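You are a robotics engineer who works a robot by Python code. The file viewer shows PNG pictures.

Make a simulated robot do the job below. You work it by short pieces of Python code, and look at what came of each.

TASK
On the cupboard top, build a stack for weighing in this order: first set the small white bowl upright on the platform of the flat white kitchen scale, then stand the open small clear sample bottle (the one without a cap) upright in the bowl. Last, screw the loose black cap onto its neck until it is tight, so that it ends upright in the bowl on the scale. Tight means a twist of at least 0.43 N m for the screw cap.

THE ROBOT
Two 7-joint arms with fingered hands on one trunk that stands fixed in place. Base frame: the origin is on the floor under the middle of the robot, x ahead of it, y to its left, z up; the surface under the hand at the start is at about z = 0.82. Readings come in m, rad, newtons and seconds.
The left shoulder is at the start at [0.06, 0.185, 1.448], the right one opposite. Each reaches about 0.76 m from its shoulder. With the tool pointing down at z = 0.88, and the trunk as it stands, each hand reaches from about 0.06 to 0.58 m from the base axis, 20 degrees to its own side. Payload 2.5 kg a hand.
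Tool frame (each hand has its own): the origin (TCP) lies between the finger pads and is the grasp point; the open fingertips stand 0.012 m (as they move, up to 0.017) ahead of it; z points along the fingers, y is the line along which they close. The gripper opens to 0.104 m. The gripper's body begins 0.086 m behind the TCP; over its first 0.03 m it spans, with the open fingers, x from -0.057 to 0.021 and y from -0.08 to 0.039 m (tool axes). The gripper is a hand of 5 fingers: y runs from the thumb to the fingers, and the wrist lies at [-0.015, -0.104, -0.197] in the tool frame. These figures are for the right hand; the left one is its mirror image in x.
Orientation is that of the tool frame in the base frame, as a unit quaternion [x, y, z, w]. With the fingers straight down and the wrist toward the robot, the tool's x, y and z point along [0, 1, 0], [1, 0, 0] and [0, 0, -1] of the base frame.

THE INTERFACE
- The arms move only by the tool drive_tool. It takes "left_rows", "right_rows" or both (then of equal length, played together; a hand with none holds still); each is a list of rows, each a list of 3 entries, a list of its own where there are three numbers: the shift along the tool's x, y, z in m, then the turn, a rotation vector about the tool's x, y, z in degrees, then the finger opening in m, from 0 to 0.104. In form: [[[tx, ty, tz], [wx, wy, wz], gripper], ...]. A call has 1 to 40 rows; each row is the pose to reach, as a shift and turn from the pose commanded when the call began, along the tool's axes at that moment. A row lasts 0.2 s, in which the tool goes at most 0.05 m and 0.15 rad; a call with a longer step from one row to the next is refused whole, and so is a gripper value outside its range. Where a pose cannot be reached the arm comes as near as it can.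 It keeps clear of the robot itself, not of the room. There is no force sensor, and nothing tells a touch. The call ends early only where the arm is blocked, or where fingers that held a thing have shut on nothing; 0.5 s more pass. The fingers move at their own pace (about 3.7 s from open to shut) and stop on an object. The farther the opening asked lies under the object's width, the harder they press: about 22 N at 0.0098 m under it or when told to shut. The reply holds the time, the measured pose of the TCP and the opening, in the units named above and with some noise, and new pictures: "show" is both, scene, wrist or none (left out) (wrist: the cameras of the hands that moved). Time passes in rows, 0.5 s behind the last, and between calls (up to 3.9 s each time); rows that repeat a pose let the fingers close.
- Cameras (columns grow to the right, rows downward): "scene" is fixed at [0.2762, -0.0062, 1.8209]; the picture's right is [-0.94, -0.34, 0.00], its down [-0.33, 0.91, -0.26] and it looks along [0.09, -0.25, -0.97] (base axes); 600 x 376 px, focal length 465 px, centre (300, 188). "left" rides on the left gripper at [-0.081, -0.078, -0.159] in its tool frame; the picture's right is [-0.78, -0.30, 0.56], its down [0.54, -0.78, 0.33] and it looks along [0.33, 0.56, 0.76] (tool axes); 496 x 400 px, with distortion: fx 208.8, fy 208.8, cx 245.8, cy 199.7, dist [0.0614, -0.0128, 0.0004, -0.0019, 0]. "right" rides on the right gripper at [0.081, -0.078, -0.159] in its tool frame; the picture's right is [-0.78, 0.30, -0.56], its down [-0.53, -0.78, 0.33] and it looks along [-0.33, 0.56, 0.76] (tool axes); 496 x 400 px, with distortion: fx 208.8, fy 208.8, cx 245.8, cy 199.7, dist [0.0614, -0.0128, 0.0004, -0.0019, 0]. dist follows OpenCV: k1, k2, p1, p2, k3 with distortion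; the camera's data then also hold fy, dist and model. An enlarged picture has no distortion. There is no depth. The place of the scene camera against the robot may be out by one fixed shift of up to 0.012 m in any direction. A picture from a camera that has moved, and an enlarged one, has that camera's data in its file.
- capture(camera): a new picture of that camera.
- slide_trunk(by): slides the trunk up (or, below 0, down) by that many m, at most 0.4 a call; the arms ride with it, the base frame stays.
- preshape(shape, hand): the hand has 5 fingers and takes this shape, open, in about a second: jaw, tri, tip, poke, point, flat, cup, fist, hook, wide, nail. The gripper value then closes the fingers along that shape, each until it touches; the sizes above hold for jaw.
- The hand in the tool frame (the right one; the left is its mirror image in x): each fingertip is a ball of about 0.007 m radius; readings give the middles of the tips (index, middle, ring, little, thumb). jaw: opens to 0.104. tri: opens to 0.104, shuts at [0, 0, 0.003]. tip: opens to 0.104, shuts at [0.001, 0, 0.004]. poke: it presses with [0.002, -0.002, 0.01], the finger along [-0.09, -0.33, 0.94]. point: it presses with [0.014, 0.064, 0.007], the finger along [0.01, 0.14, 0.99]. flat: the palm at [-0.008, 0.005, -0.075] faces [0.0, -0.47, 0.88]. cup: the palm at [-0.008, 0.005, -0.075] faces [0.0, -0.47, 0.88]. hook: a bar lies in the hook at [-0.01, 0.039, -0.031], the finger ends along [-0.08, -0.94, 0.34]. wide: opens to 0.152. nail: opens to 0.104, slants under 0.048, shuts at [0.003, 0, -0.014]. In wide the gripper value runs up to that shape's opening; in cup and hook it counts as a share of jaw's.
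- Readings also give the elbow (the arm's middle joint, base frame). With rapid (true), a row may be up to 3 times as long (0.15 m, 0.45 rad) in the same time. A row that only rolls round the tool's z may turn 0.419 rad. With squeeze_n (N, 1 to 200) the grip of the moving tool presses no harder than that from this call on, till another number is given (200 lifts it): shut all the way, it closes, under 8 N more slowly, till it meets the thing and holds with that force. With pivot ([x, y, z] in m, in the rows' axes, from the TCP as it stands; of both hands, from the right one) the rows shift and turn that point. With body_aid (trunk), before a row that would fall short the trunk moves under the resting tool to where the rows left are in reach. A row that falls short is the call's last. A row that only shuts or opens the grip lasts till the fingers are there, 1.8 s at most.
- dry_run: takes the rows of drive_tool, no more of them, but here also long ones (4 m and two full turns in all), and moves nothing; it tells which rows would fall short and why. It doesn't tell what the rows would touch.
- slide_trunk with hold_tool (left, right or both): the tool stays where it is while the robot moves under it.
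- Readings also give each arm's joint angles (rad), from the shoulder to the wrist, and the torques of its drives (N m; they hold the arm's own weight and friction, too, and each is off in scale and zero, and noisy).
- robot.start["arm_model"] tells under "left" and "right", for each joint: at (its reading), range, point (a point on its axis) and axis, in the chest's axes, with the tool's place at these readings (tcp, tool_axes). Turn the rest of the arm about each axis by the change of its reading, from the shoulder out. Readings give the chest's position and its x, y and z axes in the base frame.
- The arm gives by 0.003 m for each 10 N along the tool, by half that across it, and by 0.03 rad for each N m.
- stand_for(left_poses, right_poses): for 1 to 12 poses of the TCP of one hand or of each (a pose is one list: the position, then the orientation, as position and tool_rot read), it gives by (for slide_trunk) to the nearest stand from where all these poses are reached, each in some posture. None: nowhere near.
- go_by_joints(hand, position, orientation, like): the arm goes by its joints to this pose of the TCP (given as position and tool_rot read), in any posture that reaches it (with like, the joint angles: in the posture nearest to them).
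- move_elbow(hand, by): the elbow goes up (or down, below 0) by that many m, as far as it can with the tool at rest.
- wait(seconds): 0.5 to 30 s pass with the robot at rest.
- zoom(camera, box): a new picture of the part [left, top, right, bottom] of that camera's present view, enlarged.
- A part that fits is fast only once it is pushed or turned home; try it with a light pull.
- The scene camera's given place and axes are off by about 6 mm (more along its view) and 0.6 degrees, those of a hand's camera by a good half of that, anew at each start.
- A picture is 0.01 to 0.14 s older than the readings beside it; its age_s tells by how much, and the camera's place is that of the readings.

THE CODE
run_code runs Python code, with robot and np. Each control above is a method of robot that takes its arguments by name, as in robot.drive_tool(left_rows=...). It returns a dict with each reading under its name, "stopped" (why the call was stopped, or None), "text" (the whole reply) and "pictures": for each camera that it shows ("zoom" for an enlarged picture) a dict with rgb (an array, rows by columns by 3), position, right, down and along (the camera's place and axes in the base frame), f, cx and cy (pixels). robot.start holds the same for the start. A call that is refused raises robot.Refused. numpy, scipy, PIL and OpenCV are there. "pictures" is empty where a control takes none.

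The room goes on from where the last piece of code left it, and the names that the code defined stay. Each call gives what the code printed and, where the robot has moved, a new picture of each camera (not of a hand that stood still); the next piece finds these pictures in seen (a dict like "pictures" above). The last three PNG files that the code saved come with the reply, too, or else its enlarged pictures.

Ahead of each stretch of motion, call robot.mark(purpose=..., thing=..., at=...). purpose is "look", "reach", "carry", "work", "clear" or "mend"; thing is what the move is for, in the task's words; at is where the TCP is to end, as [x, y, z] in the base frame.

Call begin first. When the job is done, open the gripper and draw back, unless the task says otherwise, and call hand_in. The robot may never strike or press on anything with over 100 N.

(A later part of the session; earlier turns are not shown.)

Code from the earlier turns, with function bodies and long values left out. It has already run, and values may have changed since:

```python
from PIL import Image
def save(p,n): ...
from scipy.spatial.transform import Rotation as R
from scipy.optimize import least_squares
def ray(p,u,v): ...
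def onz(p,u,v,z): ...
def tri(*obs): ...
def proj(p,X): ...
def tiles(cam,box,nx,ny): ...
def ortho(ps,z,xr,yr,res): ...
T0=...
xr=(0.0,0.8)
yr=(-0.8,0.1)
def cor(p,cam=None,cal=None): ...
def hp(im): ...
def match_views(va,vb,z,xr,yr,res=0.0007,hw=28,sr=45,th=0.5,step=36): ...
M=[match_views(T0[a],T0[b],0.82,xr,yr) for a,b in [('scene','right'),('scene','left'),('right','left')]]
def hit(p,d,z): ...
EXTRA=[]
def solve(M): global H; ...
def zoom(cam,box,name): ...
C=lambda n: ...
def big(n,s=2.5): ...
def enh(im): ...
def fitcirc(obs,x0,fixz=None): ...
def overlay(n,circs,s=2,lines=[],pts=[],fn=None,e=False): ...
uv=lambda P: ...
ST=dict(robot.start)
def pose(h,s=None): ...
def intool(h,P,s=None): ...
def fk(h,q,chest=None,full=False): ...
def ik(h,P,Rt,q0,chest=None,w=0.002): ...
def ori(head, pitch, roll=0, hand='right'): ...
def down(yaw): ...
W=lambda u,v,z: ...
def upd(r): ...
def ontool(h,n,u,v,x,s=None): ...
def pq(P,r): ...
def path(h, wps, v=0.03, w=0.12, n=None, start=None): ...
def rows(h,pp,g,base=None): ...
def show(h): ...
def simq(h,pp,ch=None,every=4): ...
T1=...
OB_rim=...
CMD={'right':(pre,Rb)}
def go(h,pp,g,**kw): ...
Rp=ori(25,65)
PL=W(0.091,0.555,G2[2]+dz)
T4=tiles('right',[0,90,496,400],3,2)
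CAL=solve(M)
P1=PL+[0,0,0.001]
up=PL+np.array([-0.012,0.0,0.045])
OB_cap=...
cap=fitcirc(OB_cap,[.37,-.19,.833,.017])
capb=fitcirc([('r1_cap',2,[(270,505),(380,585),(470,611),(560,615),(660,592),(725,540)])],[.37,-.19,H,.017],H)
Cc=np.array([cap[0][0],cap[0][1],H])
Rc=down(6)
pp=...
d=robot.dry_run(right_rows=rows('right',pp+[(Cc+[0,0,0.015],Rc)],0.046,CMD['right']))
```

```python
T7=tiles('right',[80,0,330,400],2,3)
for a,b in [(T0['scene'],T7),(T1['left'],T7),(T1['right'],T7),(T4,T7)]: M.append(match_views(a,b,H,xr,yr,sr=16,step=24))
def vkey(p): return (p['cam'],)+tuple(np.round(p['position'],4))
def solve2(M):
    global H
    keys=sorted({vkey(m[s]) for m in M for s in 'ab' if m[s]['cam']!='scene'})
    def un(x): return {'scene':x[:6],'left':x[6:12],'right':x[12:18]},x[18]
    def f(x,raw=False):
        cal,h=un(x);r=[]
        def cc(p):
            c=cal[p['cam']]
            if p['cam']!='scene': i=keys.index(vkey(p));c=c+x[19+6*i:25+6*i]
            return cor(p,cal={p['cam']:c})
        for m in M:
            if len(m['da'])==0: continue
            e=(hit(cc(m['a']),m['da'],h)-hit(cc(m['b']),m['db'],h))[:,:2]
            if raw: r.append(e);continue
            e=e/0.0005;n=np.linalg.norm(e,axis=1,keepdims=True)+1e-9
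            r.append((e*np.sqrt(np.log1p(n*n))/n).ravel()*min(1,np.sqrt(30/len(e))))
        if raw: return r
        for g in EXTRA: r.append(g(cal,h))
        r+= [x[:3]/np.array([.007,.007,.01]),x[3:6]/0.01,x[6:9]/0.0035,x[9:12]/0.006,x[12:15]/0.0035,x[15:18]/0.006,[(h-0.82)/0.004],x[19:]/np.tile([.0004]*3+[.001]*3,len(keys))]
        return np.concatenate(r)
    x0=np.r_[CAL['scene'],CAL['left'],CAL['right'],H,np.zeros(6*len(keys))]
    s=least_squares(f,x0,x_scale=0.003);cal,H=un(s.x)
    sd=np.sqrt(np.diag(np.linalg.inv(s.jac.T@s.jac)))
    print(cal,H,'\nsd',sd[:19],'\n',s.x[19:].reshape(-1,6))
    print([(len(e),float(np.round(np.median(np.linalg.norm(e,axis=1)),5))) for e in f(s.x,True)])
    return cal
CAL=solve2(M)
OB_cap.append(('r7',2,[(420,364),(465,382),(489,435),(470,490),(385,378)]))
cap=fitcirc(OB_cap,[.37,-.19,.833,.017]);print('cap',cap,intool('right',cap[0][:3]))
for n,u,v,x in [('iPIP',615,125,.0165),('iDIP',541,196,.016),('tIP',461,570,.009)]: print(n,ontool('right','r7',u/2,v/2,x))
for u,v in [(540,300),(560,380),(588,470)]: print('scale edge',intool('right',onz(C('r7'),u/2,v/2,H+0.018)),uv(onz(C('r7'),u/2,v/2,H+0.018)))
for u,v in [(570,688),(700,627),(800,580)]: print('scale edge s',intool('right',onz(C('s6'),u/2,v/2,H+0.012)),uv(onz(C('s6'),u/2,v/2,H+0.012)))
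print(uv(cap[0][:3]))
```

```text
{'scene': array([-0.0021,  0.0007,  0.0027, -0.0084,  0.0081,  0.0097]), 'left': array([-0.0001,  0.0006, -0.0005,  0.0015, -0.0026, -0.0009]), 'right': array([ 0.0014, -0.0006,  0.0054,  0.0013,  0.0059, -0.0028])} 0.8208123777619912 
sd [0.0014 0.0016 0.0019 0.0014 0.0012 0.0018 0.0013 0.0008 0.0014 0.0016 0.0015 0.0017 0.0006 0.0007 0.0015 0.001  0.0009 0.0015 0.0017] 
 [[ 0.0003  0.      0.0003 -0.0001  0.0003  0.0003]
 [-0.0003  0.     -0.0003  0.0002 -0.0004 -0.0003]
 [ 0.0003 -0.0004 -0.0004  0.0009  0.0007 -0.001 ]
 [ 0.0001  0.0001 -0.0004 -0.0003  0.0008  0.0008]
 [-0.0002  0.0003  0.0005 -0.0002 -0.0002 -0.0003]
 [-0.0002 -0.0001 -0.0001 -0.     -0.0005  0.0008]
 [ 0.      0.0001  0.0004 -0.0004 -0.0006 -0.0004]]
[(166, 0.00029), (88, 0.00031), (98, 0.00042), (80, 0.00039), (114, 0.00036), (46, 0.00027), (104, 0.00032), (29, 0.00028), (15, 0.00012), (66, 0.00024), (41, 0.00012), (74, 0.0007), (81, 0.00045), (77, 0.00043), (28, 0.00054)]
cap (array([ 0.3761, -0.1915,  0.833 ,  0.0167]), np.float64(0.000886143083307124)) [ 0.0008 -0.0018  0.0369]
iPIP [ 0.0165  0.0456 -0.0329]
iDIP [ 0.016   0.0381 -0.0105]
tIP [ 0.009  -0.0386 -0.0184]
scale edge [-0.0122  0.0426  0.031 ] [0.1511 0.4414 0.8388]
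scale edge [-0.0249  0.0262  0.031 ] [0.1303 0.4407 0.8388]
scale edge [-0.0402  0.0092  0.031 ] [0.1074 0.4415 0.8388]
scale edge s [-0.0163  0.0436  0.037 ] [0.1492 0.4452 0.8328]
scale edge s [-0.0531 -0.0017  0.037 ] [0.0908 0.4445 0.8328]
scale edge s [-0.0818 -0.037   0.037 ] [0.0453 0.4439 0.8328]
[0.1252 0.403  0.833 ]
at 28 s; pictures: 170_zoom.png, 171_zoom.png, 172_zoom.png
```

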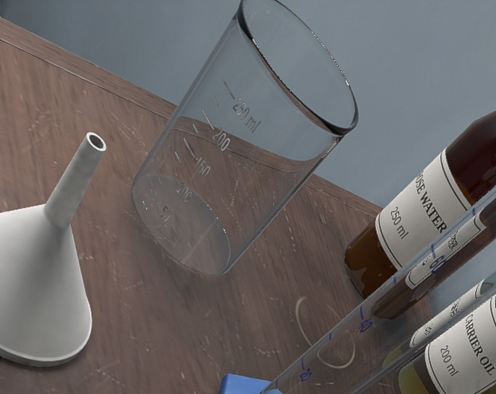

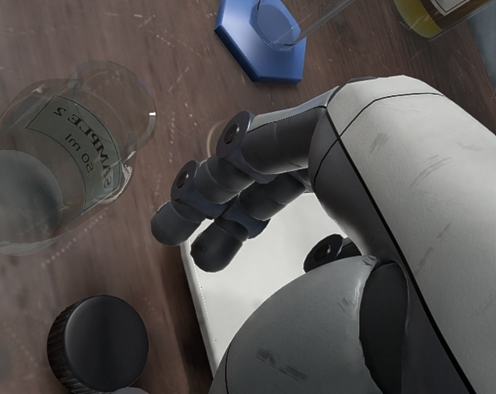

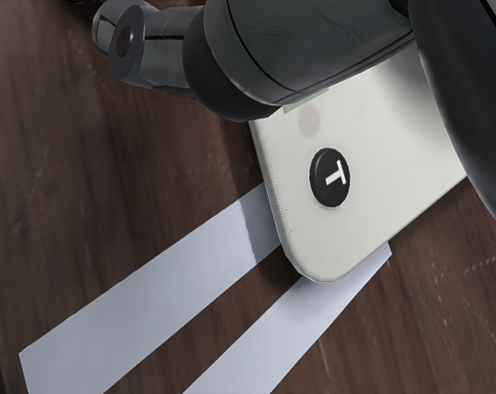

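```python
Rc=down(13)
Gc=np.array([0.3763,-0.1913,0.8335])+Rc.apply([0.0003,-0.0008,0])
pp=path('right',[(Gc+[0,0,0.018],Rc),(Gc,Rc)],v=0.007,w=0.05,start=CMD['right'])
go('right',pp,0.041);show('right');print(Gc)
zoom('right',[180,170,300,320],'r8');p,r=pose('right');overlay('r8',[cap[0]],pts=p+r.apply(np.array(ST['right_fingertips'])),e=True)
zoom('scene',[235,160,335,250],'s8');overlay('s8',[cap[0]])
```

```text
right [ 0.3749 -0.191   0.8319] z [-0.0016  0.0012 -1.    ] w 0.0415 
 q [0.695, 1.225, -1.295, 2.22, 0.421, -0.918, 1.073] 
 tq [5.48, 2.88, 3.99, 2.39, -0.57, 0.41, 0.05] elbow [0.1348, -0.4313, 1.1074] chest [0.0006, 0.0003, 1.188] 
 tips [[0.0092, 0.0271, 0.004], [-0.0088, 0.0272, 0.0035], [-0.0247, -0.0065, -0.0551], [-0.0363, -0.0078, -0.0618], [0.0, -0.0281, 0.003]]
[ 0.3755 -0.1912  0.8335]
at 30 s; pictures: scene, right, r8.png, s8.png
```

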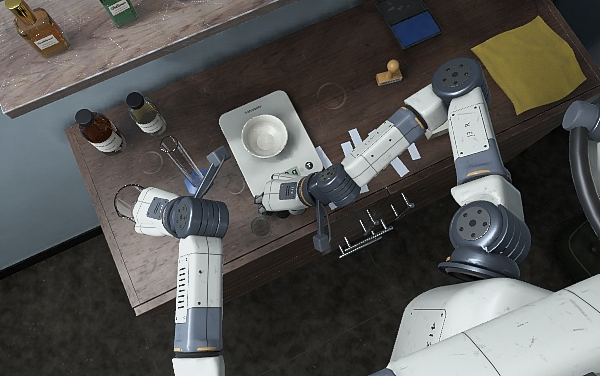

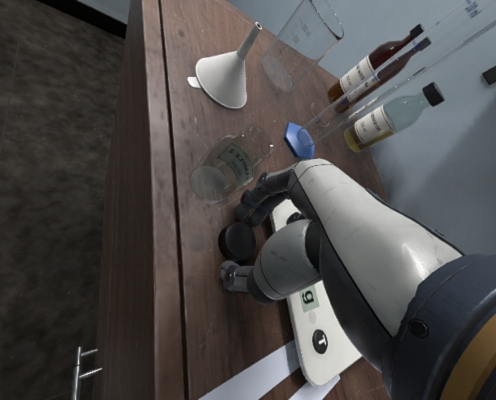

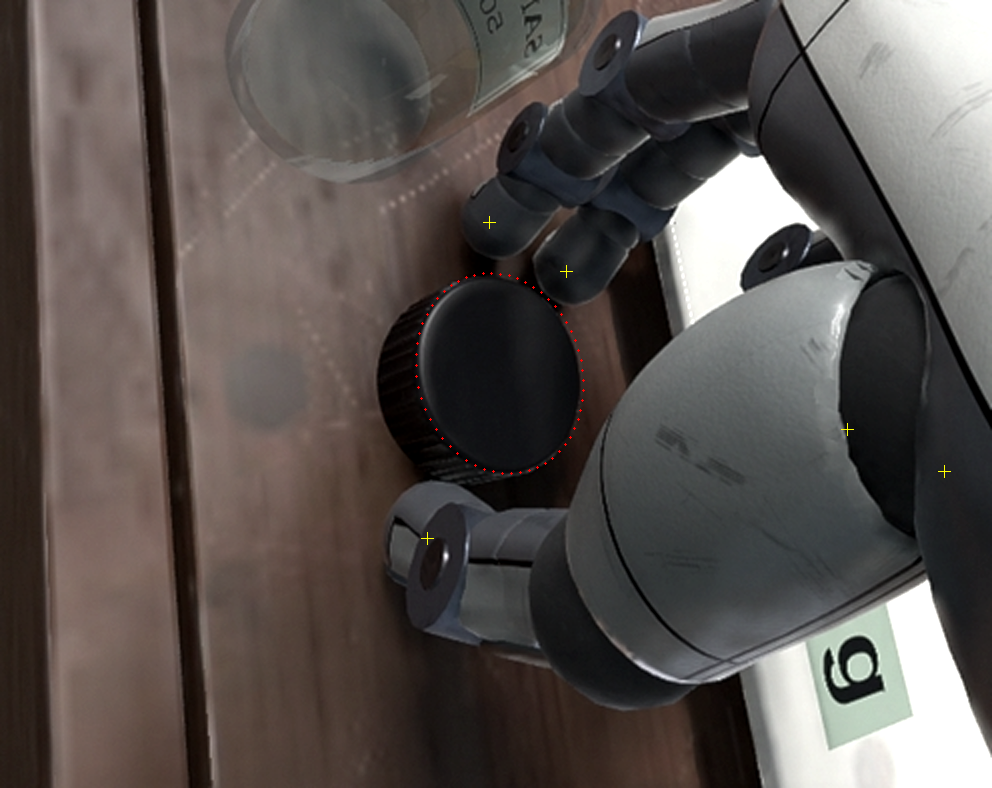

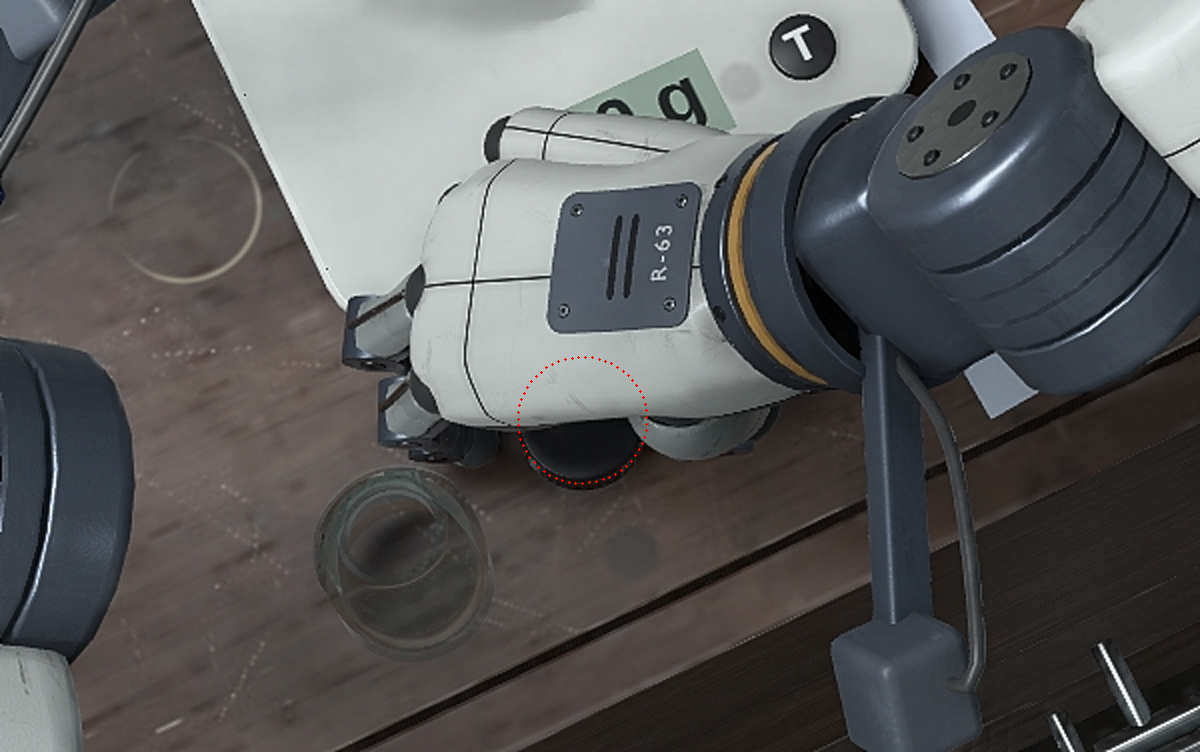

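```python
go('right',[(Gc,Rc)]*4,[0.034,0.028,0.022,0.022],squeeze_n=9);show('right')
zoom('right',[180,170,300,320],'r9a');overlay('r9a',[cap[0]],e=True)
robot.mark(purpose='carry',thing='loose black cap',at=[0.40,-0.42,0.97])
if 0.026<ST['right_gripper_width']<0.037:
    pp=path('right',[(Gc+[0,0,0.03],Rc),(Gc+[0.0,-0.025,0.075],Rc)],v=0.013,start=CMD['right'])
    go('right',pp,0.022);show('right')
    zoom('right',[180,170,300,320],'r9');p,r=pose('right');overlay('r9',[[p[0],p[1],p[2]+0.001,0.0167]],pts=p+r.apply(np.array(ST['right_fingertips'])),e=True)
    S9=dict(ST)
    zoom('scene',[225,100,305,175],'s9');Image.fromarray(big('s9',2)).save('s9.png')
```

```text
right [ 0.3738 -0.1911  0.8314] z [-0.0016  0.0012 -1.    ] w 0.0305 
 q [0.691, 1.227, -1.297, 2.22, 0.415, -0.915, 1.077] 
 tq [5.96, 3.37, 3.99, 2.32, -0.43, 0.27, -0.01] elbow [0.1348, -0.4313, 1.1074] chest [0.0006, 0.0003, 1.188] 
 tips [[0.0088, 0.0223, 0.0044], [-0.0093, 0.0224, 0.0025], [-0.0256, -0.0064, -0.0627], [-0.0368, -0.0068, -0.0692], [0.0004, -0.0202, 0.0022]]
right [ 0.3743 -0.2141  0.9089] z [-0.0016  0.0012 -1.    ] w 0.0285 
 q [0.836, 1.41, -1.182, 2.349, 0.745, -0.96, 0.92] 
 tq [5.39, 2.92, 4.34, 1.57, -0.52, 0.38, 0.02] elbow [0.1087, -0.4466, 1.153] chest [0.0006, 0.0003, 1.1879] 
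 tips [[0.0072, 0.022, 0.0038], [-0.0095, 0.0224, 0.0044], [-0.0243, -0.0042, -0.0664], [-0.0362, -0.0056, -0.0697], [0.0003, -0.0186, 0.0027]]
at 34 s; pictures: scene, right, r9a.png, r9.png, s9.png
```

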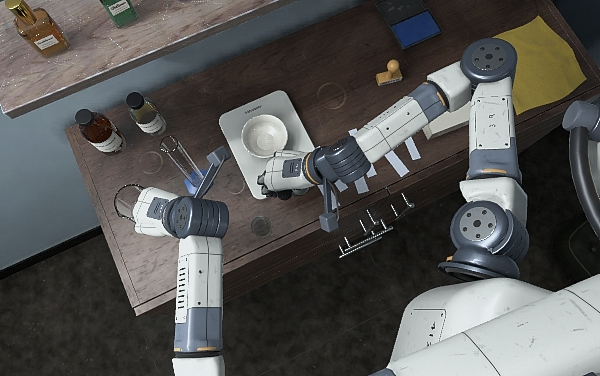

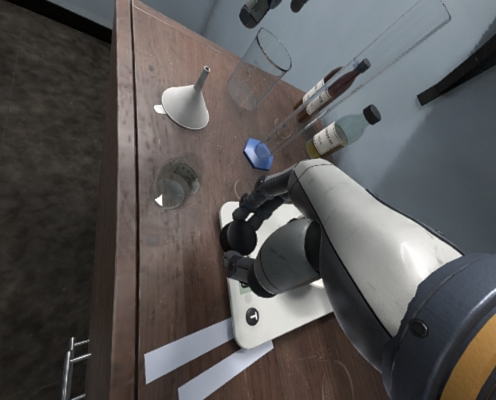

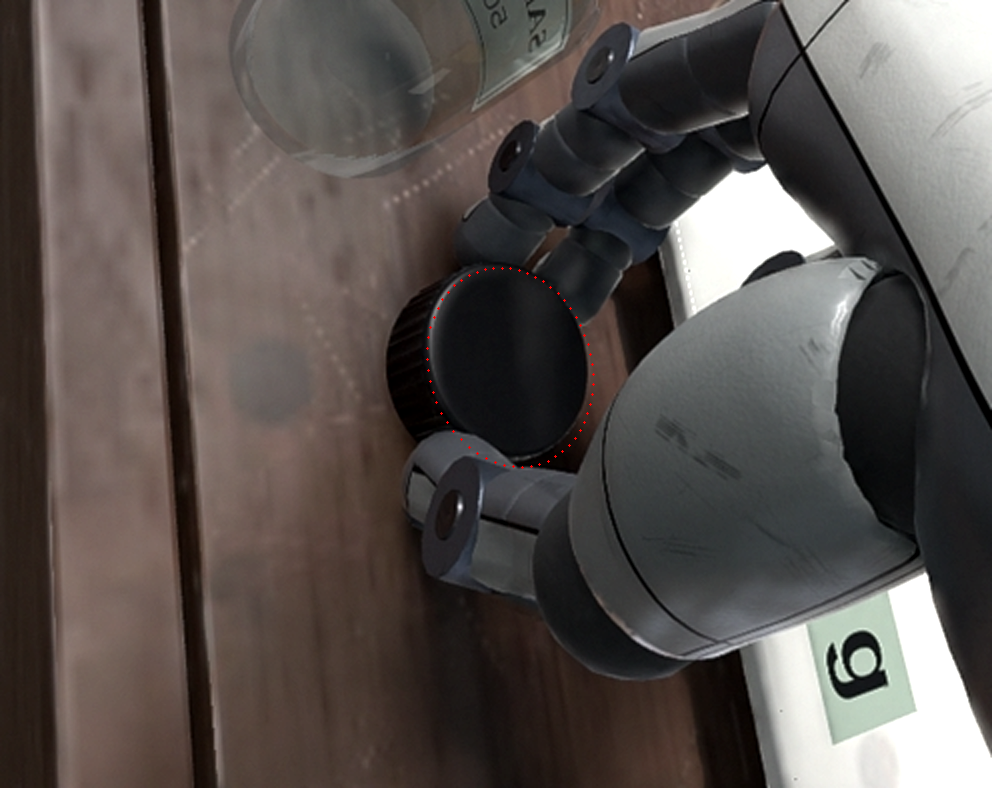

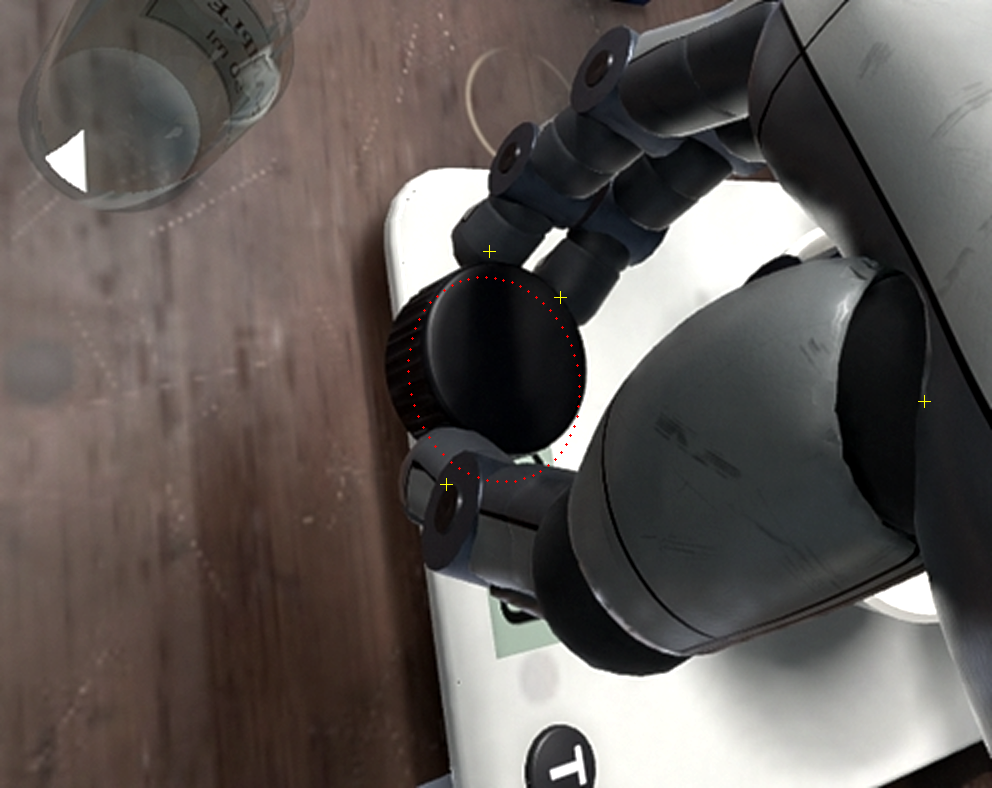

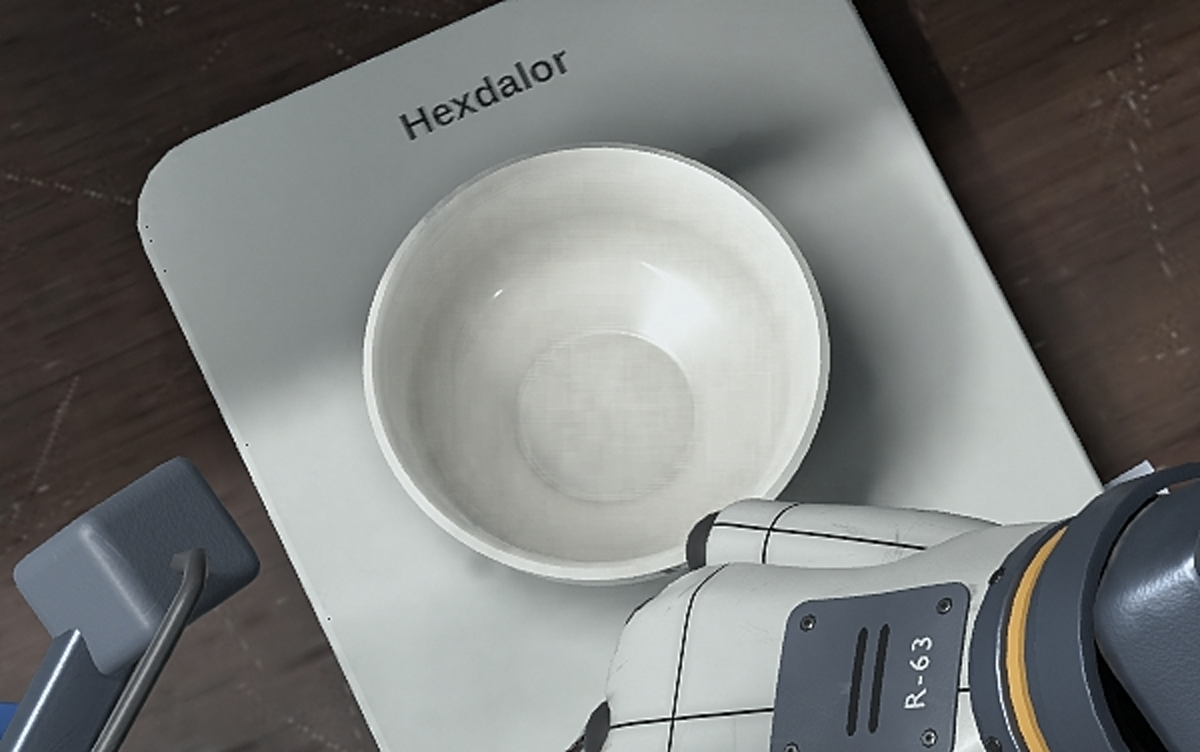

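```python
OB_rim2=[('s9',2,[(600,142),(470,178),(390,260),(363,365),(390,470),(470,551),(600,585),(790,480),(830,360),(800,255),(720,175)]),('r6',2,[(540,152),(420,183),(345,260),(316,365),(345,470),(430,555),(545,583),(660,186),(735,265)])]
OB_fl2=[('s9',2,[(610,332),(545,358),(520,415),(545,475),(605,501),(670,475),(694,415),(670,358)]),('r6',2,[(535,318),(478,342),(456,395),(478,450),(532,473),(588,450),(610,395),(590,342)])]
rim2=fitcirc(OB_rim2,[.46,-.32,.88,.05]);fl2=fitcirc(OB_fl2,[.46,-.32,.845,.02]);print(rim2,fl2)
OB_neck=[('r_bot',2,[(425,78),(300,111),(235,195),(560,115),(620,172),(455,358),(570,330),(330,330)]),('l_bot',2,[(450,298),(340,340),(303,410),(600,358),(690,460),(710,540)]),('r7',2,[(425,16),(390,30),(470,35),(495,70),(501,100),(490,135)])]
OB_base=[('r_bot',2,[(530,736),(400,715),(300,650),(680,705),(770,635),(798,560)]),('s_bot',2,[(630,686),(520,655),(450,590),(760,650),(840,570),(866,470)]),('r7',2,[(199,215),(215,265),(250,297),(295,307),(340,293)]),('r1_bot',2,[(20,615),(150,700),(310,732),(420,700),(462,630)])]
OB_sh=[('r_bot',2,[(163,325),(185,250),(225,208),(700,215),(755,290)]),('l_bot',2,[(802,540),(770,650),(700,706),(600,724),(450,685),(310,580)]),('s_bot',2,[(590,131),(450,180),(375,290),(720,165),(800,245)])]
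neck=fitcirc(OB_neck,[.4,-.14,.89,.015]);base=fitcirc(OB_base,[.4,-.14,H,.02]);sh=fitcirc(OB_sh,[.4,-.14,.87,.02]);print(neck,base,sh,sep='\n')
bx,by=base[0][:2]
cs=[[bx,by,H+z,r] for z,r in [(0,.0205),(.045,.0205),(.0535,.0205),(.066,.0135),(.076,.0135)]]
overlay('r7',cs,e=True);overlay('r1_bot',cs,e=True)
print(tri((C('s_scale'),257.5,216),(C('r_scale'),233,117),(C('l_scale'),405,186)))
```

```text
(array([ 0.4629, -0.3233,  0.8781,  0.0502]), np.float64(0.000888054500386759)) (array([ 0.4602, -0.3192,  0.8566,  0.0191]), np.float64(0.0010218467065836942))
(array([ 0.4037, -0.1388,  0.8989,  0.0134]), np.float64(0.001050284516133244))
(array([ 0.4037, -0.1387,  0.8226,  0.0207]), np.float64(0.0005901634651116275))
(array([ 0.4038, -0.1385,  0.8744,  0.0207]), np.float64(0.0004628112942060107))
(array([ 0.4786, -0.2835,  0.8384]), [0.0004, 0.0007, 0.0003])
at 34 s; pictures: r7.png, r1_bot.png
```

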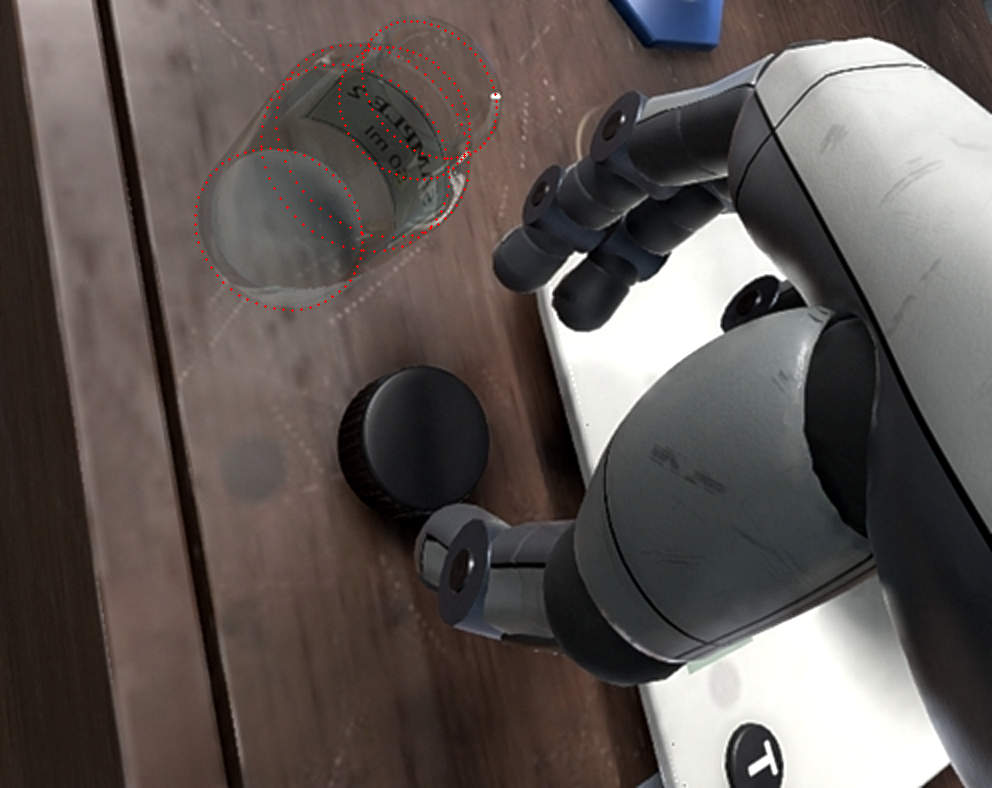

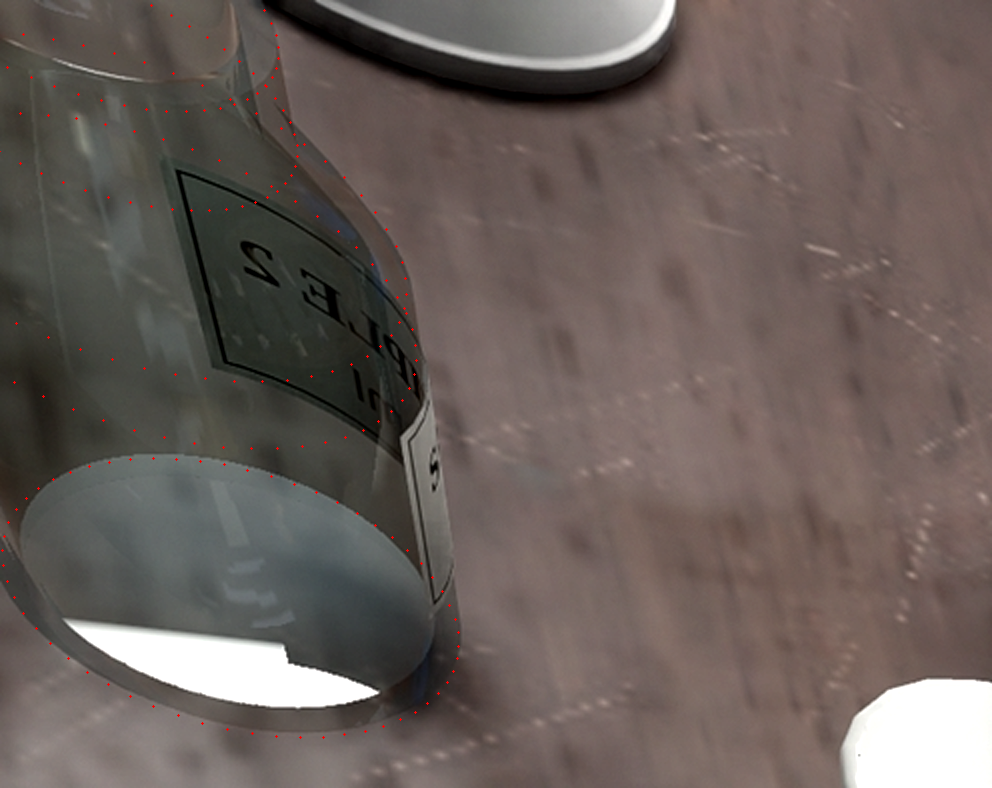

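```python
print(fitcirc(OB_rim+[('r3a',2,[(450,217),(350,252),(295,320),(283,380),(310,470),(380,538),(540,240),(600,292)])],[.5,-.55,.86,.05]))
def hand_spheres(h,shape,w):
    xi=0.009 if shape=='tri' else 0.0;ch=[]
    ch.append(('index',[(xi,w/2+.007,.004,.007),((xi*2+.009)/3,w/2+.016,-.011,.0085),(.009 if xi else .005,.036+.2*w,-.033,.009),(.011,.017,-.069,.012)]))
    if shape=='tri': ch.append(('mid',[(-.009,w/2+.007,.004,.007),(-.009,w/2+.018,-.010,.0085),(-.009,.041+.2*w,-.033,.009),(-.009,.02,-.066,.012)]))
    else: ch.append(('mid',[(-.009,-.004,-.047,.007),(-.009,.004,-.031,.0085),(-.009,.031,-.033,.009),(-.009,.02,-.066,.012)]))
    ch.append(('ring',[(-.0245,-.008,-.0555,.007),(-.026,-.002,-.039,.0085),(-.027,.022,-.040,.009),(-.028,.017,-.072,.012)]))
    ch.append(('little',[(-.036,-.008,-.0615,.007),(-.039,-.003,-.046,.0085),(-.043,.017,-.048,.009),(-.046,.008,-.08,.012)]))
    ch.append(('thumb',[(0,-w/2-.008,.003,.008),(0,-w/2-.015,-.018,.01),(0,-.038,-.05,.012),(0,-.035,-.085,.017)]))
    for x,x2 in [(.008,-.002),(-.018,-.015),(-.044,-.028)]: ch.append(('palm',[(x,.012,-.078,.014),(x2,-.05,-.125,.024)]))
    ch.append(('flange',[(-.015,-.06,-.138,.035),(-.015,-.085,-.17,.036),(-.015,-.104,-.197,.052)]))
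    ch.append(('cam',[(.085,-.085,-.169,.02),(.0851,-.085,-.169,.02)]));ch.append(('brk',[(.085,-.085,-.169,.009),(.01,-.08,-.163,.009)]))
    S=[];N=[]
    for n,c in ch:
        c=np.array(c)
        for a,b in zip(c[:-1],c[1:]):
            for t in np.linspace(0,1,max(2,int(np.linalg.norm((b-a)[:3])/0.005)+1)): S.append(a+(b-a)*t);N.append(n)
    S=np.array(S)
    if h=='left': S[:,0]*=-1
    return S,N
def place(SN,P,Rr): S=SN[0].copy();S[:,:3]=Rr.apply(S[:,:3])+P;return S,SN[1]
def gap(A,B):
    D=np.linalg.norm(A[0][:,None,:3]-B[0][None,:,:3],axis=2)-A[0][:,None,3]-B[0][None,:,3];i,j=np.unravel_index(D.argmin(),D.shape);return D[i,j],A[1][i],B[1][j]
def rimgap(A,c,z):
    S=A[0];d=np.hypot(np.linalg.norm(S[:,:2]-c,axis=1)-0.0485,S[:,2]-(z-0.0015))-S[:,3]-0.0015;return d.min(),A[1][d.argmin()]
def Lori(hd,pt,rl):
    a=np.radians(hd);return R.from_rotvec(np.radians(rl)*np.array([np.cos(a),np.sin(a),0]))*ori(hd,pt,0,'left')
def Rori(y,t): return ori(y+90,90-t)
LS=hand_spheres('left','tip',0.039);RS=hand_spheres('right','tri',0.040)
for pt,hg in [(30,0.049),(34,0.047),(38,0.044)]:
  for rl in [0,7]:
    Rl=Lori(-100,pt,rl);L=place(LS,np.array([0,0,hg])-Rl.apply([0,0,.003]),Rl)
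    print('pitch',pt,'roll',rl,'rim',rimgap(L,np.zeros(2),0.038))
    for t in [0,15]:
        o=[]
        for y in range(-90,91,15):
            Rr=Rori(y,t);g=gap(place(RS,np.array([0,0,0.0735])-Rr.apply([0,0,.0035]),Rr),L);o.append(f'{y}:{g[0]*1000:.0f}{g[1][:2]}/{g[2][:2]}')
        print('   tilt',t,' '.join(o))
```

```text
(array([ 0.5068, -0.5531,  0.862 ,  0.0499]), np.float64(0.0016066804435162854))
pitch 30 roll 0 rim (np.float64(0.0008461721149047355), 'ring')
   tilt 0 -90:2th/mi -75:1fl/ca -60:2th/th -45:-0th/th -30:1th/th -15:1ca/ca 0:1in/in 15:-0in/in 30:-3in/in 45:-3mi/in 60:-5mi/in 75:-6mi/in 90:-0mi/in
   tilt 15 -90:-16fl/ca -75:-2fl/ca -60:2th/th -45:-0th/th -30:1th/th -15:3in/in 0:3in/in 15:0mi/in 30:-1in/in 45:-4mi/in 60:-7mi/in 75:-9mi/in 90:-7mi/in
pitch 30 roll 7 rim (np.float64(0.0007890030970014775), 'ring')
   tilt 0 -90:2th/mi -75:6th/mi -60:6th/th -45:4th/th -30:1in/in -15:-3in/in 0:-3in/in 15:-4in/in 30:-6in/in 45:-6mi/in 60:-9mi/in 75:-9mi/in 90:-5mi/in
   tilt 15 -90:-1fl/ca -75:5fl/ca -60:6th/th -45:4th/th -30:2in/in -15:-1in/in 0:-1in/in 15:-3mi/in 30:-5mi/in 45:-7mi/in 60:-10mi/in 75:-12mi/in 90:-11mi/in
pitch 34 roll 0 rim (np.float64(0.0023061842311748386), 'ring')
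   tilt 0 -90:1th/mi -75:-6fl/ca -60:-7fl/ca -45:-0th/th -30:1th/th -15:-7ca/ca 0:2in/in 15:-2in/in 30:-5in/in 45:-6in/in 60:-8mi/in 75:-9mi/in 90:-4mi/pa
   tilt 15 -90:-25fl/ca -75:-12fl/ca -60:2th/th -45:-0th/th -30:1th/th -15:4in/in 0:3in/in 15:1in/in 30:-3in/in 45:-6mi/in 60:-10mi/in 75:-12mi/in 90:-10mi/in
pitch 34 roll 7 rim (np.float64(0.002206847686995765), 'ring')
   tilt 0 -90:1th/mi -75:5th/mi -60:6th/th -45:4th/th -30:1in/in -15:-2in/in 0:-3in/in 15:-5in/in 30:-8in/in 45:-9in/in 60:-11mi/in 75:-12mi/in 90:-8mi/in
   tilt 15 -90:-8fl/ca -75:-4fl/ca -60:6th/th -45:4th/th -30:3in/in -15:-1in/in 0:-1in/in 15:-3mi/in 30:-6in/in 45:-9mi/in 60:-13mi/in 75:-15mi/in 90:-15mi/in
pitch 38 roll 0 rim (np.float64(0.002738496585168807), 'ring')
   tilt 0 -90:1th/mi -75:-10fl/ca -60:-14fl/ca -45:-4fl/ca -30:1th/th -15:-9ca/ca 0:-5ca/ca 15:-4in/in 30:-8in/in 45:-9in/in 60:-11mi/in 75:-12mi/in 90:-8mi/pa
   tilt 15 -90:-31fl/ca -75:-21fl/ca -60:1fl/ca -45:0th/th -30:2th/th -15:5in/in 0:4in/in 15:-1in/in 30:-5in/in 45:-7mi/in 60:-12mi/in 75:-15mi/in 90:-13mi/pa
pitch 38 roll 7 rim (np.float64(0.002603803369363876), 'ring')
   tilt 0 -90:0th/in -75:4th/mi -60:3fl/ca -45:4th/th -30:2in/in -15:-1in/in 0:-2in/in 15:-7in/in 30:-10in/in 45:-11in/in 60:-14mi/in 75:-14mi/in 90:-10mi/in
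   tilt 15 -90:-12fl/ca -75:-12fl/ca -60:3fl/ca -45:4th/th -30:4in/in -15:0in/in 0:-1in/in 15:-4in/in 30:-8in/in 45:-10mi/in 60:-15mi/in 75:-16mi/in 90:-17mi/in
at 34 s; pictures: none, as the robot has not moved
```

```python
BOT=np.array([0.4037,-0.1387,H]);BW=np.array([0.4625,-0.3225,0.8445]);hg=0.046
Rl0=Lori(-85,33,0);Rl1=Lori(-102,33,0)
GL=BOT+[0,0,hg]-Rl0.apply([0,0,.003]);preL=GL+0.055*np.array([np.cos(np.radians(95)),np.sin(np.radians(95)),0])+[0,0,0.018]
HL=BW+[0,0,hg]-Rl1.apply([0,0,.003])
ppl=path('left',[(np.array([0.45,-0.07,0.945]),Lori(-87,55,0)),(preL,Rl0)],v=0.02,w=0.09)
full=ppl+path('left',[(GL,Rl0),(GL+[0,-0.01,0.06],Rl0),(HL+[0,0,0.055],Rl1),(HL,Rl1)],start=ppl[-1])
simq('left',full,every=3)
print(len(ppl),len(full),robot.dry_run(left_rows=rows('left',full,0.065),right_rows=rows('right',path('right',[(np.array([0.39,-0.30,0.94]),down(5)),(np.array([0.43,-0.46,0.95]),down(0))],n=len(ppl),start=CMD['right'])+[(np.array([0.43,-0.46,0.95]),down(0))]*(len(full)-len(ppl)),0.022,CMD['right']))['text'])
```

```text
0 [ 1.59  0.02 -1.62  1.26 -2.16  1.32 -1.8 ] 0.0 elbow [0.3308 0.1701 1.1919]
3 [ 1.51  0.26 -1.58  1.63 -2.27  1.25 -1.55] 0.0 elbow [0.3262 0.2346 1.1705]
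6 [ 1.34  0.46 -1.56  1.9  -2.48  1.11 -1.31] 0.0 elbow [0.3048 0.2874 1.1313]
9 [ 1.09  0.6  -1.54  2.05 -2.82  0.94 -1.09] 0.0 elbow [0.268  0.3217 1.0799]
12 [-0.    0.18 -0.55  2.02 -2.82  0.83 -2.13] 0.0 elbow [0.0766 0.2234 0.9204]
15 [-0.1  -0.06 -0.48  1.89 -2.84  0.77 -2.38] 0.0001 elbow [0.0522 0.1586 0.9187]
18 [-0.14 -0.38 -0.34  1.95 -2.84  0.98 -2.67] 0.0142 elbow [0.0455 0.0786 0.9396]
21 [ 0.63  0.01 -1.04  1.59 -2.84  0.79 -1.64] 0.0051 elbow [0.2283 0.1707 0.9759]
24 [ 0.87 -0.27 -1.11  1.02 -2.55  0.56 -1.87] 0.0 elbow [0.2615 0.0947 1.0307]
27 [ 0.84 -0.31 -1.18  0.82 -2.42  0.36 -2.  ] 0.0 elbow [0.2531 0.0854 1.0259]
14 28 left hand would fall short: row 17, 18, 19, 20, 21, 22, 23, 24, 25, 26, 27, 28 (row 17: the arm would meet the robot's body; short by 0.015 m and 0.0 rad; another posture of the arm reaches the last pose; with body_aid the robot looks for a place from which the rows are in reach)
left fingertips at the last pose, as now bent (base frame): [[0.52, -0.334, 0.89], [0.469, -0.276, 0.908], [0.47, -0.26, 0.899], [0.471, -0.249, 0.893], [0.405, -0.309, 0.889]]
right fingertips at the last pose, as now bent (base frame): [[0.452, -0.451, 0.945], [0.452, -0.468, 0.945], [0.426, -0.484, 1.015], [0.424, -0.496, 1.019], [0.411, -0.458, 0.947]]
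at 34 s; pictures: scene
```

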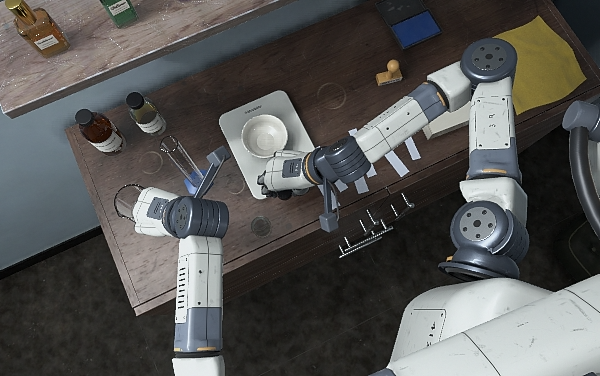

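```python
WR=(np.array([0.43,-0.46,0.95]),down(0))
def hv(a): return np.array([np.cos(np.radians(a)),np.sin(np.radians(a)),0])
def planL(h0,h1,pt):
    Rl0=Lori(h0,pt,0);Rl1=Lori(h1,pt,0)
    GL=BOT+[0,0,hg]-Rl0.apply([0,0,.003]);preL=GL-0.04*hv(h0)+[0,0,0.026];HL=BW+[0,0,hg]-Rl1.apply([0,0,.003])
    ppl=path('left',[(np.array([0.46,-0.085,0.95]),Lori((h0*2-90)/3,55,0)),(preL,Rl0)],v=0.02,w=0.09)
    full=ppl+path('left',[(GL,Rl0),(GL+[0.008,-0.01,0.06],Rl0),(HL+[0,0,0.055],Rl1),(HL,Rl1)],start=ppl[-1])
    ppr=path('right',[(np.array([0.39,-0.30,0.94]),down(5)),WR],n=len(ppl),start=CMD['right'])
    return ppl,ppr,full,GL,HL
for h0,h1,pt in [(-95,-102,33),(-105,-105,33),(-115,-105,33),(-105,-105,40),(-95,-102,45)]:
    ppl,ppr,full,_,_=planL(h0,h1,pt)
    print(h0,h1,pt,len(ppl),len(full),robot.dry_run(left_rows=rows('left',full,0.065),right_rows=rows('right',ppr+[WR]*(len(full)-len(ppl)),0.022,CMD['right']))['text'].split('\n')[0])
    if pt==33 and h0<-100: simq('left',full,every=3)
```

```text
-95 -102 33 14 28 every row is in reach
-105 -105 33 14 28 every row is in reach
0 [ 1.59  0.01 -1.61  1.25 -2.15  1.32 -1.81] 0.0 elbow [0.3308 0.1693 1.1919]
3 [ 1.51  0.24 -1.57  1.56 -2.2   1.18 -1.69] 0.0 elbow [0.327  0.2303 1.171 ]
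6 [ 1.35  0.44 -1.53  1.78 -2.3   0.95 -1.6 ] 0.0 elbow [0.3073 0.2831 1.1346]
9 [ 1.16  0.59 -1.51  1.86 -2.4   0.65 -1.57] 0.0 elbow [0.2773 0.3177 1.0942]
12 [ 0.96  0.62 -1.51  1.78 -2.45  0.31 -1.59] 0.0 elbow [0.2515 0.3254 1.0567]
15 [ 0.83  0.51 -1.46  1.69 -2.56  0.29 -1.59] 0.0 elbow [0.2439 0.2996 1.0248]
18 [ 0.94  0.47 -1.42  1.77 -2.5   0.45 -1.55] 0.0 elbow [0.2644 0.2892 1.0431]
21 [ 1.05  0.12 -1.45  1.43 -2.47  0.46 -1.52] 0.0 elbow [0.2962 0.1974 1.0551]
24 [ 1.14 -0.22 -1.52  0.97 -2.26  0.34 -1.64] 0.0 elbow [0.2971 0.1078 1.0815]
27 [ 1.1  -0.29 -1.68  0.76 -2.08  0.15 -1.77] 0.0 elbow [0.2847 0.0892 1.0703]
-115 -105 33 15 29 every row is in reach
0 [ 1.59  0.01 -1.61  1.24 -2.15  1.32 -1.82] 0.0 elbow [0.3308 0.169  1.1921]
3 [ 1.52  0.23 -1.56  1.53 -2.17  1.17 -1.75] 0.0 elbow [0.3275 0.2279 1.1733]
6 [ 1.38  0.43 -1.53  1.72 -2.2   0.94 -1.76] 0.0 elbow [0.3105 0.2785 1.1415]
9 [ 1.24  0.56 -1.52  1.77 -2.13  0.63 -1.87] 0.0 elbow [0.2872 0.3116 1.1107]
12 [ 1.09  0.58 -1.56  1.65 -1.7   0.32 -2.34] 0.0001 elbow [0.2711 0.3162 1.0791]
15 [ 0.93  0.52 -1.45  1.56 -1.46  0.32 -2.69] 0.0 elbow [0.2568 0.3031 1.0433]
18 [ 0.97  0.46 -1.46  1.61 -1.79  0.33 -2.3 ] 0.0 elbow [0.2694 0.2868 1.0487]
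21 [ 0.99  0.25 -1.36  1.5  -2.08  0.45 -2.  ] 0.0 elbow [0.2856 0.2325 1.045 ]
24 [ 1.04 -0.17 -1.34  1.03 -2.22  0.43 -1.9 ] 0.0 elbow [0.2887 0.1192 1.0579]
27 [ 0.99 -0.27 -1.4   0.82 -2.18  0.3  -1.98] 0.0 elbow [0.275  0.0935 1.0504]
28 [ 0.98 -0.29 -1.43  0.76 -2.09  0.25 -2.05] 0.0 elbow [0.2722 0.0888 1.0494]
-105 -105 40 13 27 every row is in reach
-95 -102 45 13 27 every row is in reach
at 34 s; pictures: scene
```

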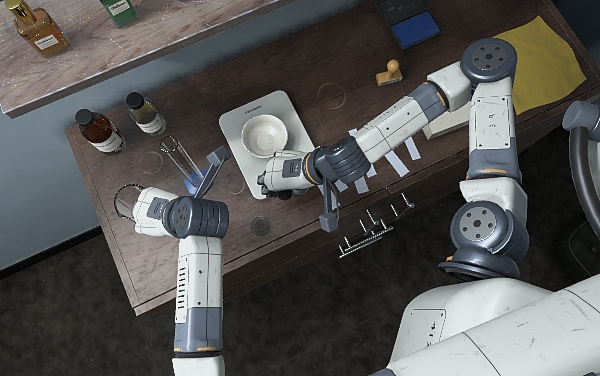

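```python
ppl,ppr,full,GL,HL=planL(-100,-101,33);Rl0=Lori(-100,33,0);Rl1=Lori(-101,33,0)
OBS={'cyl':(0.573,-0.191,0.018,1.072),'funnel':(0.524,-0.067,0.006,0.893),'funnelb':(0.524,-0.067,0.035,0.85),'beaker':(0.654,-0.094,0.04,0.925),'bottle':(0.4037,-0.1387,0.021,0.899),'bowl':(0.4625,-0.3225,0.05,0.882)}
def obsgap(A,names):
    S=A[0];o={}
    for n in names:
        x,y,r,z=OBS[n];o[n]=float((np.hypot(np.maximum(np.linalg.norm(S[:,:2]-[x,y],axis=1)-r,0),np.maximum(S[:,2]-z,0))-S[:,3]).min())
    return o
def sweep(h,shape,w,pp,names=OBS):
    SN=hand_spheres(h,shape,w);g=[obsgap(place(SN,*p),names) for p in pp];return {n:round(min(a[n] for a in g),3) for n in names}
a=sweep('left','tip',0.104,ppl[:6]);b=sweep('left','tip',0.075,ppl[5:]);c=sweep('right','tri',0.03,ppr)
hh=min(gap(place(LS,*l),place(RS,*r))[0] for l,r in zip(ppl,ppr));print(a,b,c,hh,sep='\n')
d=robot.dry_run(left_rows=rows('left',full,0.064),right_rows=rows('right',ppr+[WR]*(len(full)-len(ppl)),0.022,CMD['right']))['text'];print(d.split('\n')[0])
def go2(ppl,gl,ppr,gr,**kw):
    r=upd(robot.drive_tool(left_rows=rows('left',ppl,gl,CMD.get('left')),right_rows=rows('right',ppr,gr,CMD.get('right')),**kw))
    if r['stopped']: CMD.clear();print(r['text'])
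    else: CMD['left']=ppl[-1];CMD['right']=ppr[-1]
if 'every row' in d and min(list(a.values())+list(b.values())+list(c.values())+[hh])>0.012:
    robot.mark(purpose='reach',thing='open small clear sample bottle',at=GL.tolist())
    go2(ppl,0.064,ppr,0.022);show('left');show('right');print(ppl[-1][0])
```

```text
{'cyl': 0.063, 'funnel': 0.067, 'funnelb': 0.106, 'beaker': 0.052, 'bottle': 0.069, 'bowl': 0.202}
{'cyl': 0.082, 'funnel': 0.047, 'funnelb': 0.053, 'beaker': 0.082, 'bottle': 0.03, 'bowl': 0.158}
{'cyl': 0.125, 'funnel': 0.168, 'funnelb': 0.157, 'beaker': 0.215, 'bottle': 0.043, 'bowl': 0.045}
0.12637602014925908
every row is in reach
left [ 0.4108 -0.0974  0.8934] z [-0.1469 -0.827  -0.5426] w 0.0646 
 q [0.808, 0.616, -1.398, 1.82, -2.697, 0.368, -1.431] 
 tq [8.24, -0.28, 3.24, 2.82, -0.18, -0.95, -0.16] elbow [0.231, 0.3238, 1.0316] chest [-0.0003, 0.0006, 1.188] 
 tips [[-0.0012, 0.0376, 0.0042], [0.0089, -0.0044, -0.0471], [0.0243, -0.0066, -0.0561], [0.0358, -0.0079, -0.0615], [0.0, -0.04, 0.0024]]
right [ 0.4313 -0.4582  0.9495] z [-0.0014  0.0014 -1.    ] w 0.0277 
 q [0.871, 1.62, -1.056, 1.62, 1.588, -0.742, 0.009] 
 tq [5.54, 5.73, 5.4, 0.37, -0.05, 0.79, 0.01] elbow [0.072, -0.4543, 1.1951] chest [-0.0003, 0.0006, 1.188] 
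 tips [[0.0095, 0.0211, 0.0048], [-0.0095, 0.0224, 0.0044], [-0.0243, -0.0042, -0.0664], [-0.0362, -0.0056, -0.0697], [-0.0014, -0.0192, 0.0035]]
[ 0.4111 -0.0968  0.8944]
at 37 s; pictures: scene, right, left
```

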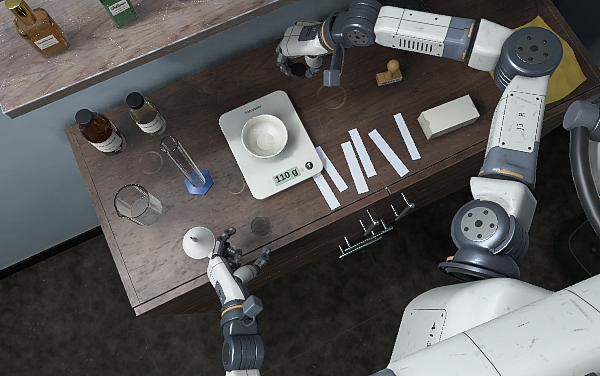

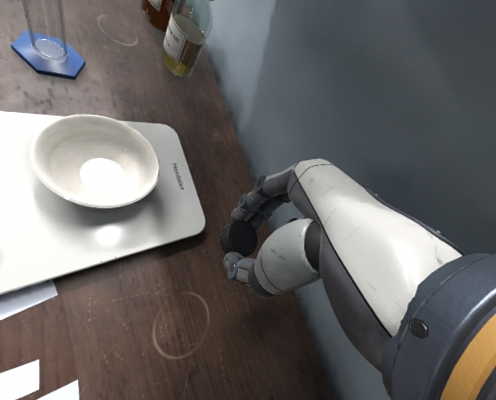

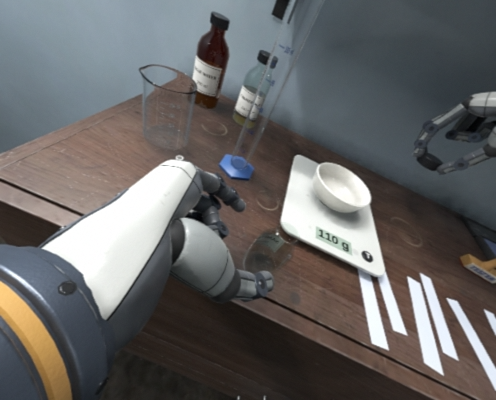

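```python
T10l=tiles('left',[0,60,496,400],3,2);T10r=tiles('right',[0,0,300,400],2,3);T10s=tiles('scene',[60,0,480,320],3,4)
for a,b in [(T10s,T10l),(T10s,T10r),(T1['left'],T10l),(T7,T10l),(T4,T10r)]: M.append(match_views(a,b,H,xr,yr,sr=16,step=30))
CAL=solve2(M)
zoom('left',[300,150,385,220],'l10_bowl');zoom('right',[20,100,170,220],'r10_bowl');zoom('left',[190,165,320,310],'l10_bot')
cb=[[0.4625,-0.3225,0.880,0.05],[0.4625,-0.3225,0.8445,0.0196]]
overlay('l10_bowl',cb);overlay('r10_bowl',cb)
p,r=pose('left');overlay('l10_bot',cs,pts=p+r.apply(np.array(ST['left_fingertips'])),e=True)
S10=dict(ST)
```

```text
{'scene': array([-0.0019,  0.0003,  0.0035, -0.0083,  0.008 ,  0.0098]), 'left': array([ 0.0003, -0.0007, -0.0015,  0.0004, -0.0033,  0.0003]), 'right': array([ 0.0017, -0.0006,  0.0054,  0.0012,  0.0058, -0.0026])} 0.8212114290744154 
sd [0.0012 0.0013 0.0012 0.0012 0.0011 0.0011 0.0006 0.0006 0.0006 0.0008 0.0011 0.0011 0.0003 0.0004 0.0006 0.0008 0.0007 0.001  0.0006] 
 [[-0.0002 -0.0004 -0.0007  0.0005 -0.0001  0.0004]
 [ 0.0006  0.      0.0006 -0.0002  0.0003  0.0001]
 [-0.0003  0.0003  0.     -0.0002 -0.0002 -0.0005]
 [ 0.0003 -0.0004 -0.0004  0.001   0.0008 -0.001 ]
 [ 0.0002  0.0001 -0.0002 -0.0003  0.0008  0.0008]
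 [ 0.      0.0004  0.0004 -0.0001 -0.0002 -0.0002]
 [-0.0003  0.0003 -0.0001 -0.0008 -0.0002 -0.0004]
 [-0.0002 -0.0003 -0.      0.0003 -0.0003  0.001 ]
 [-0.0001 -0.0001  0.0004 -0.     -0.0007 -0.0002]]
[(166, 0.00026), (88, 0.0003), (98, 0.00039), (80, 0.00039), (114, 0.00037), (46, 0.00024), (104, 0.00035), (29, 0.00028), (15, 0.00016), (66, 0.00022), (41, 0.00011), (74, 0.0007), (81, 0.00044), (77, 0.00047), (28, 0.00057), (188, 0.00036), (120, 0.00018), (44, 0.00034), (67, 0.00074), (109, 0.00016)]
at 37 s; pictures: l10_bowl.png, r10_bowl.png, l10_bot.png
```

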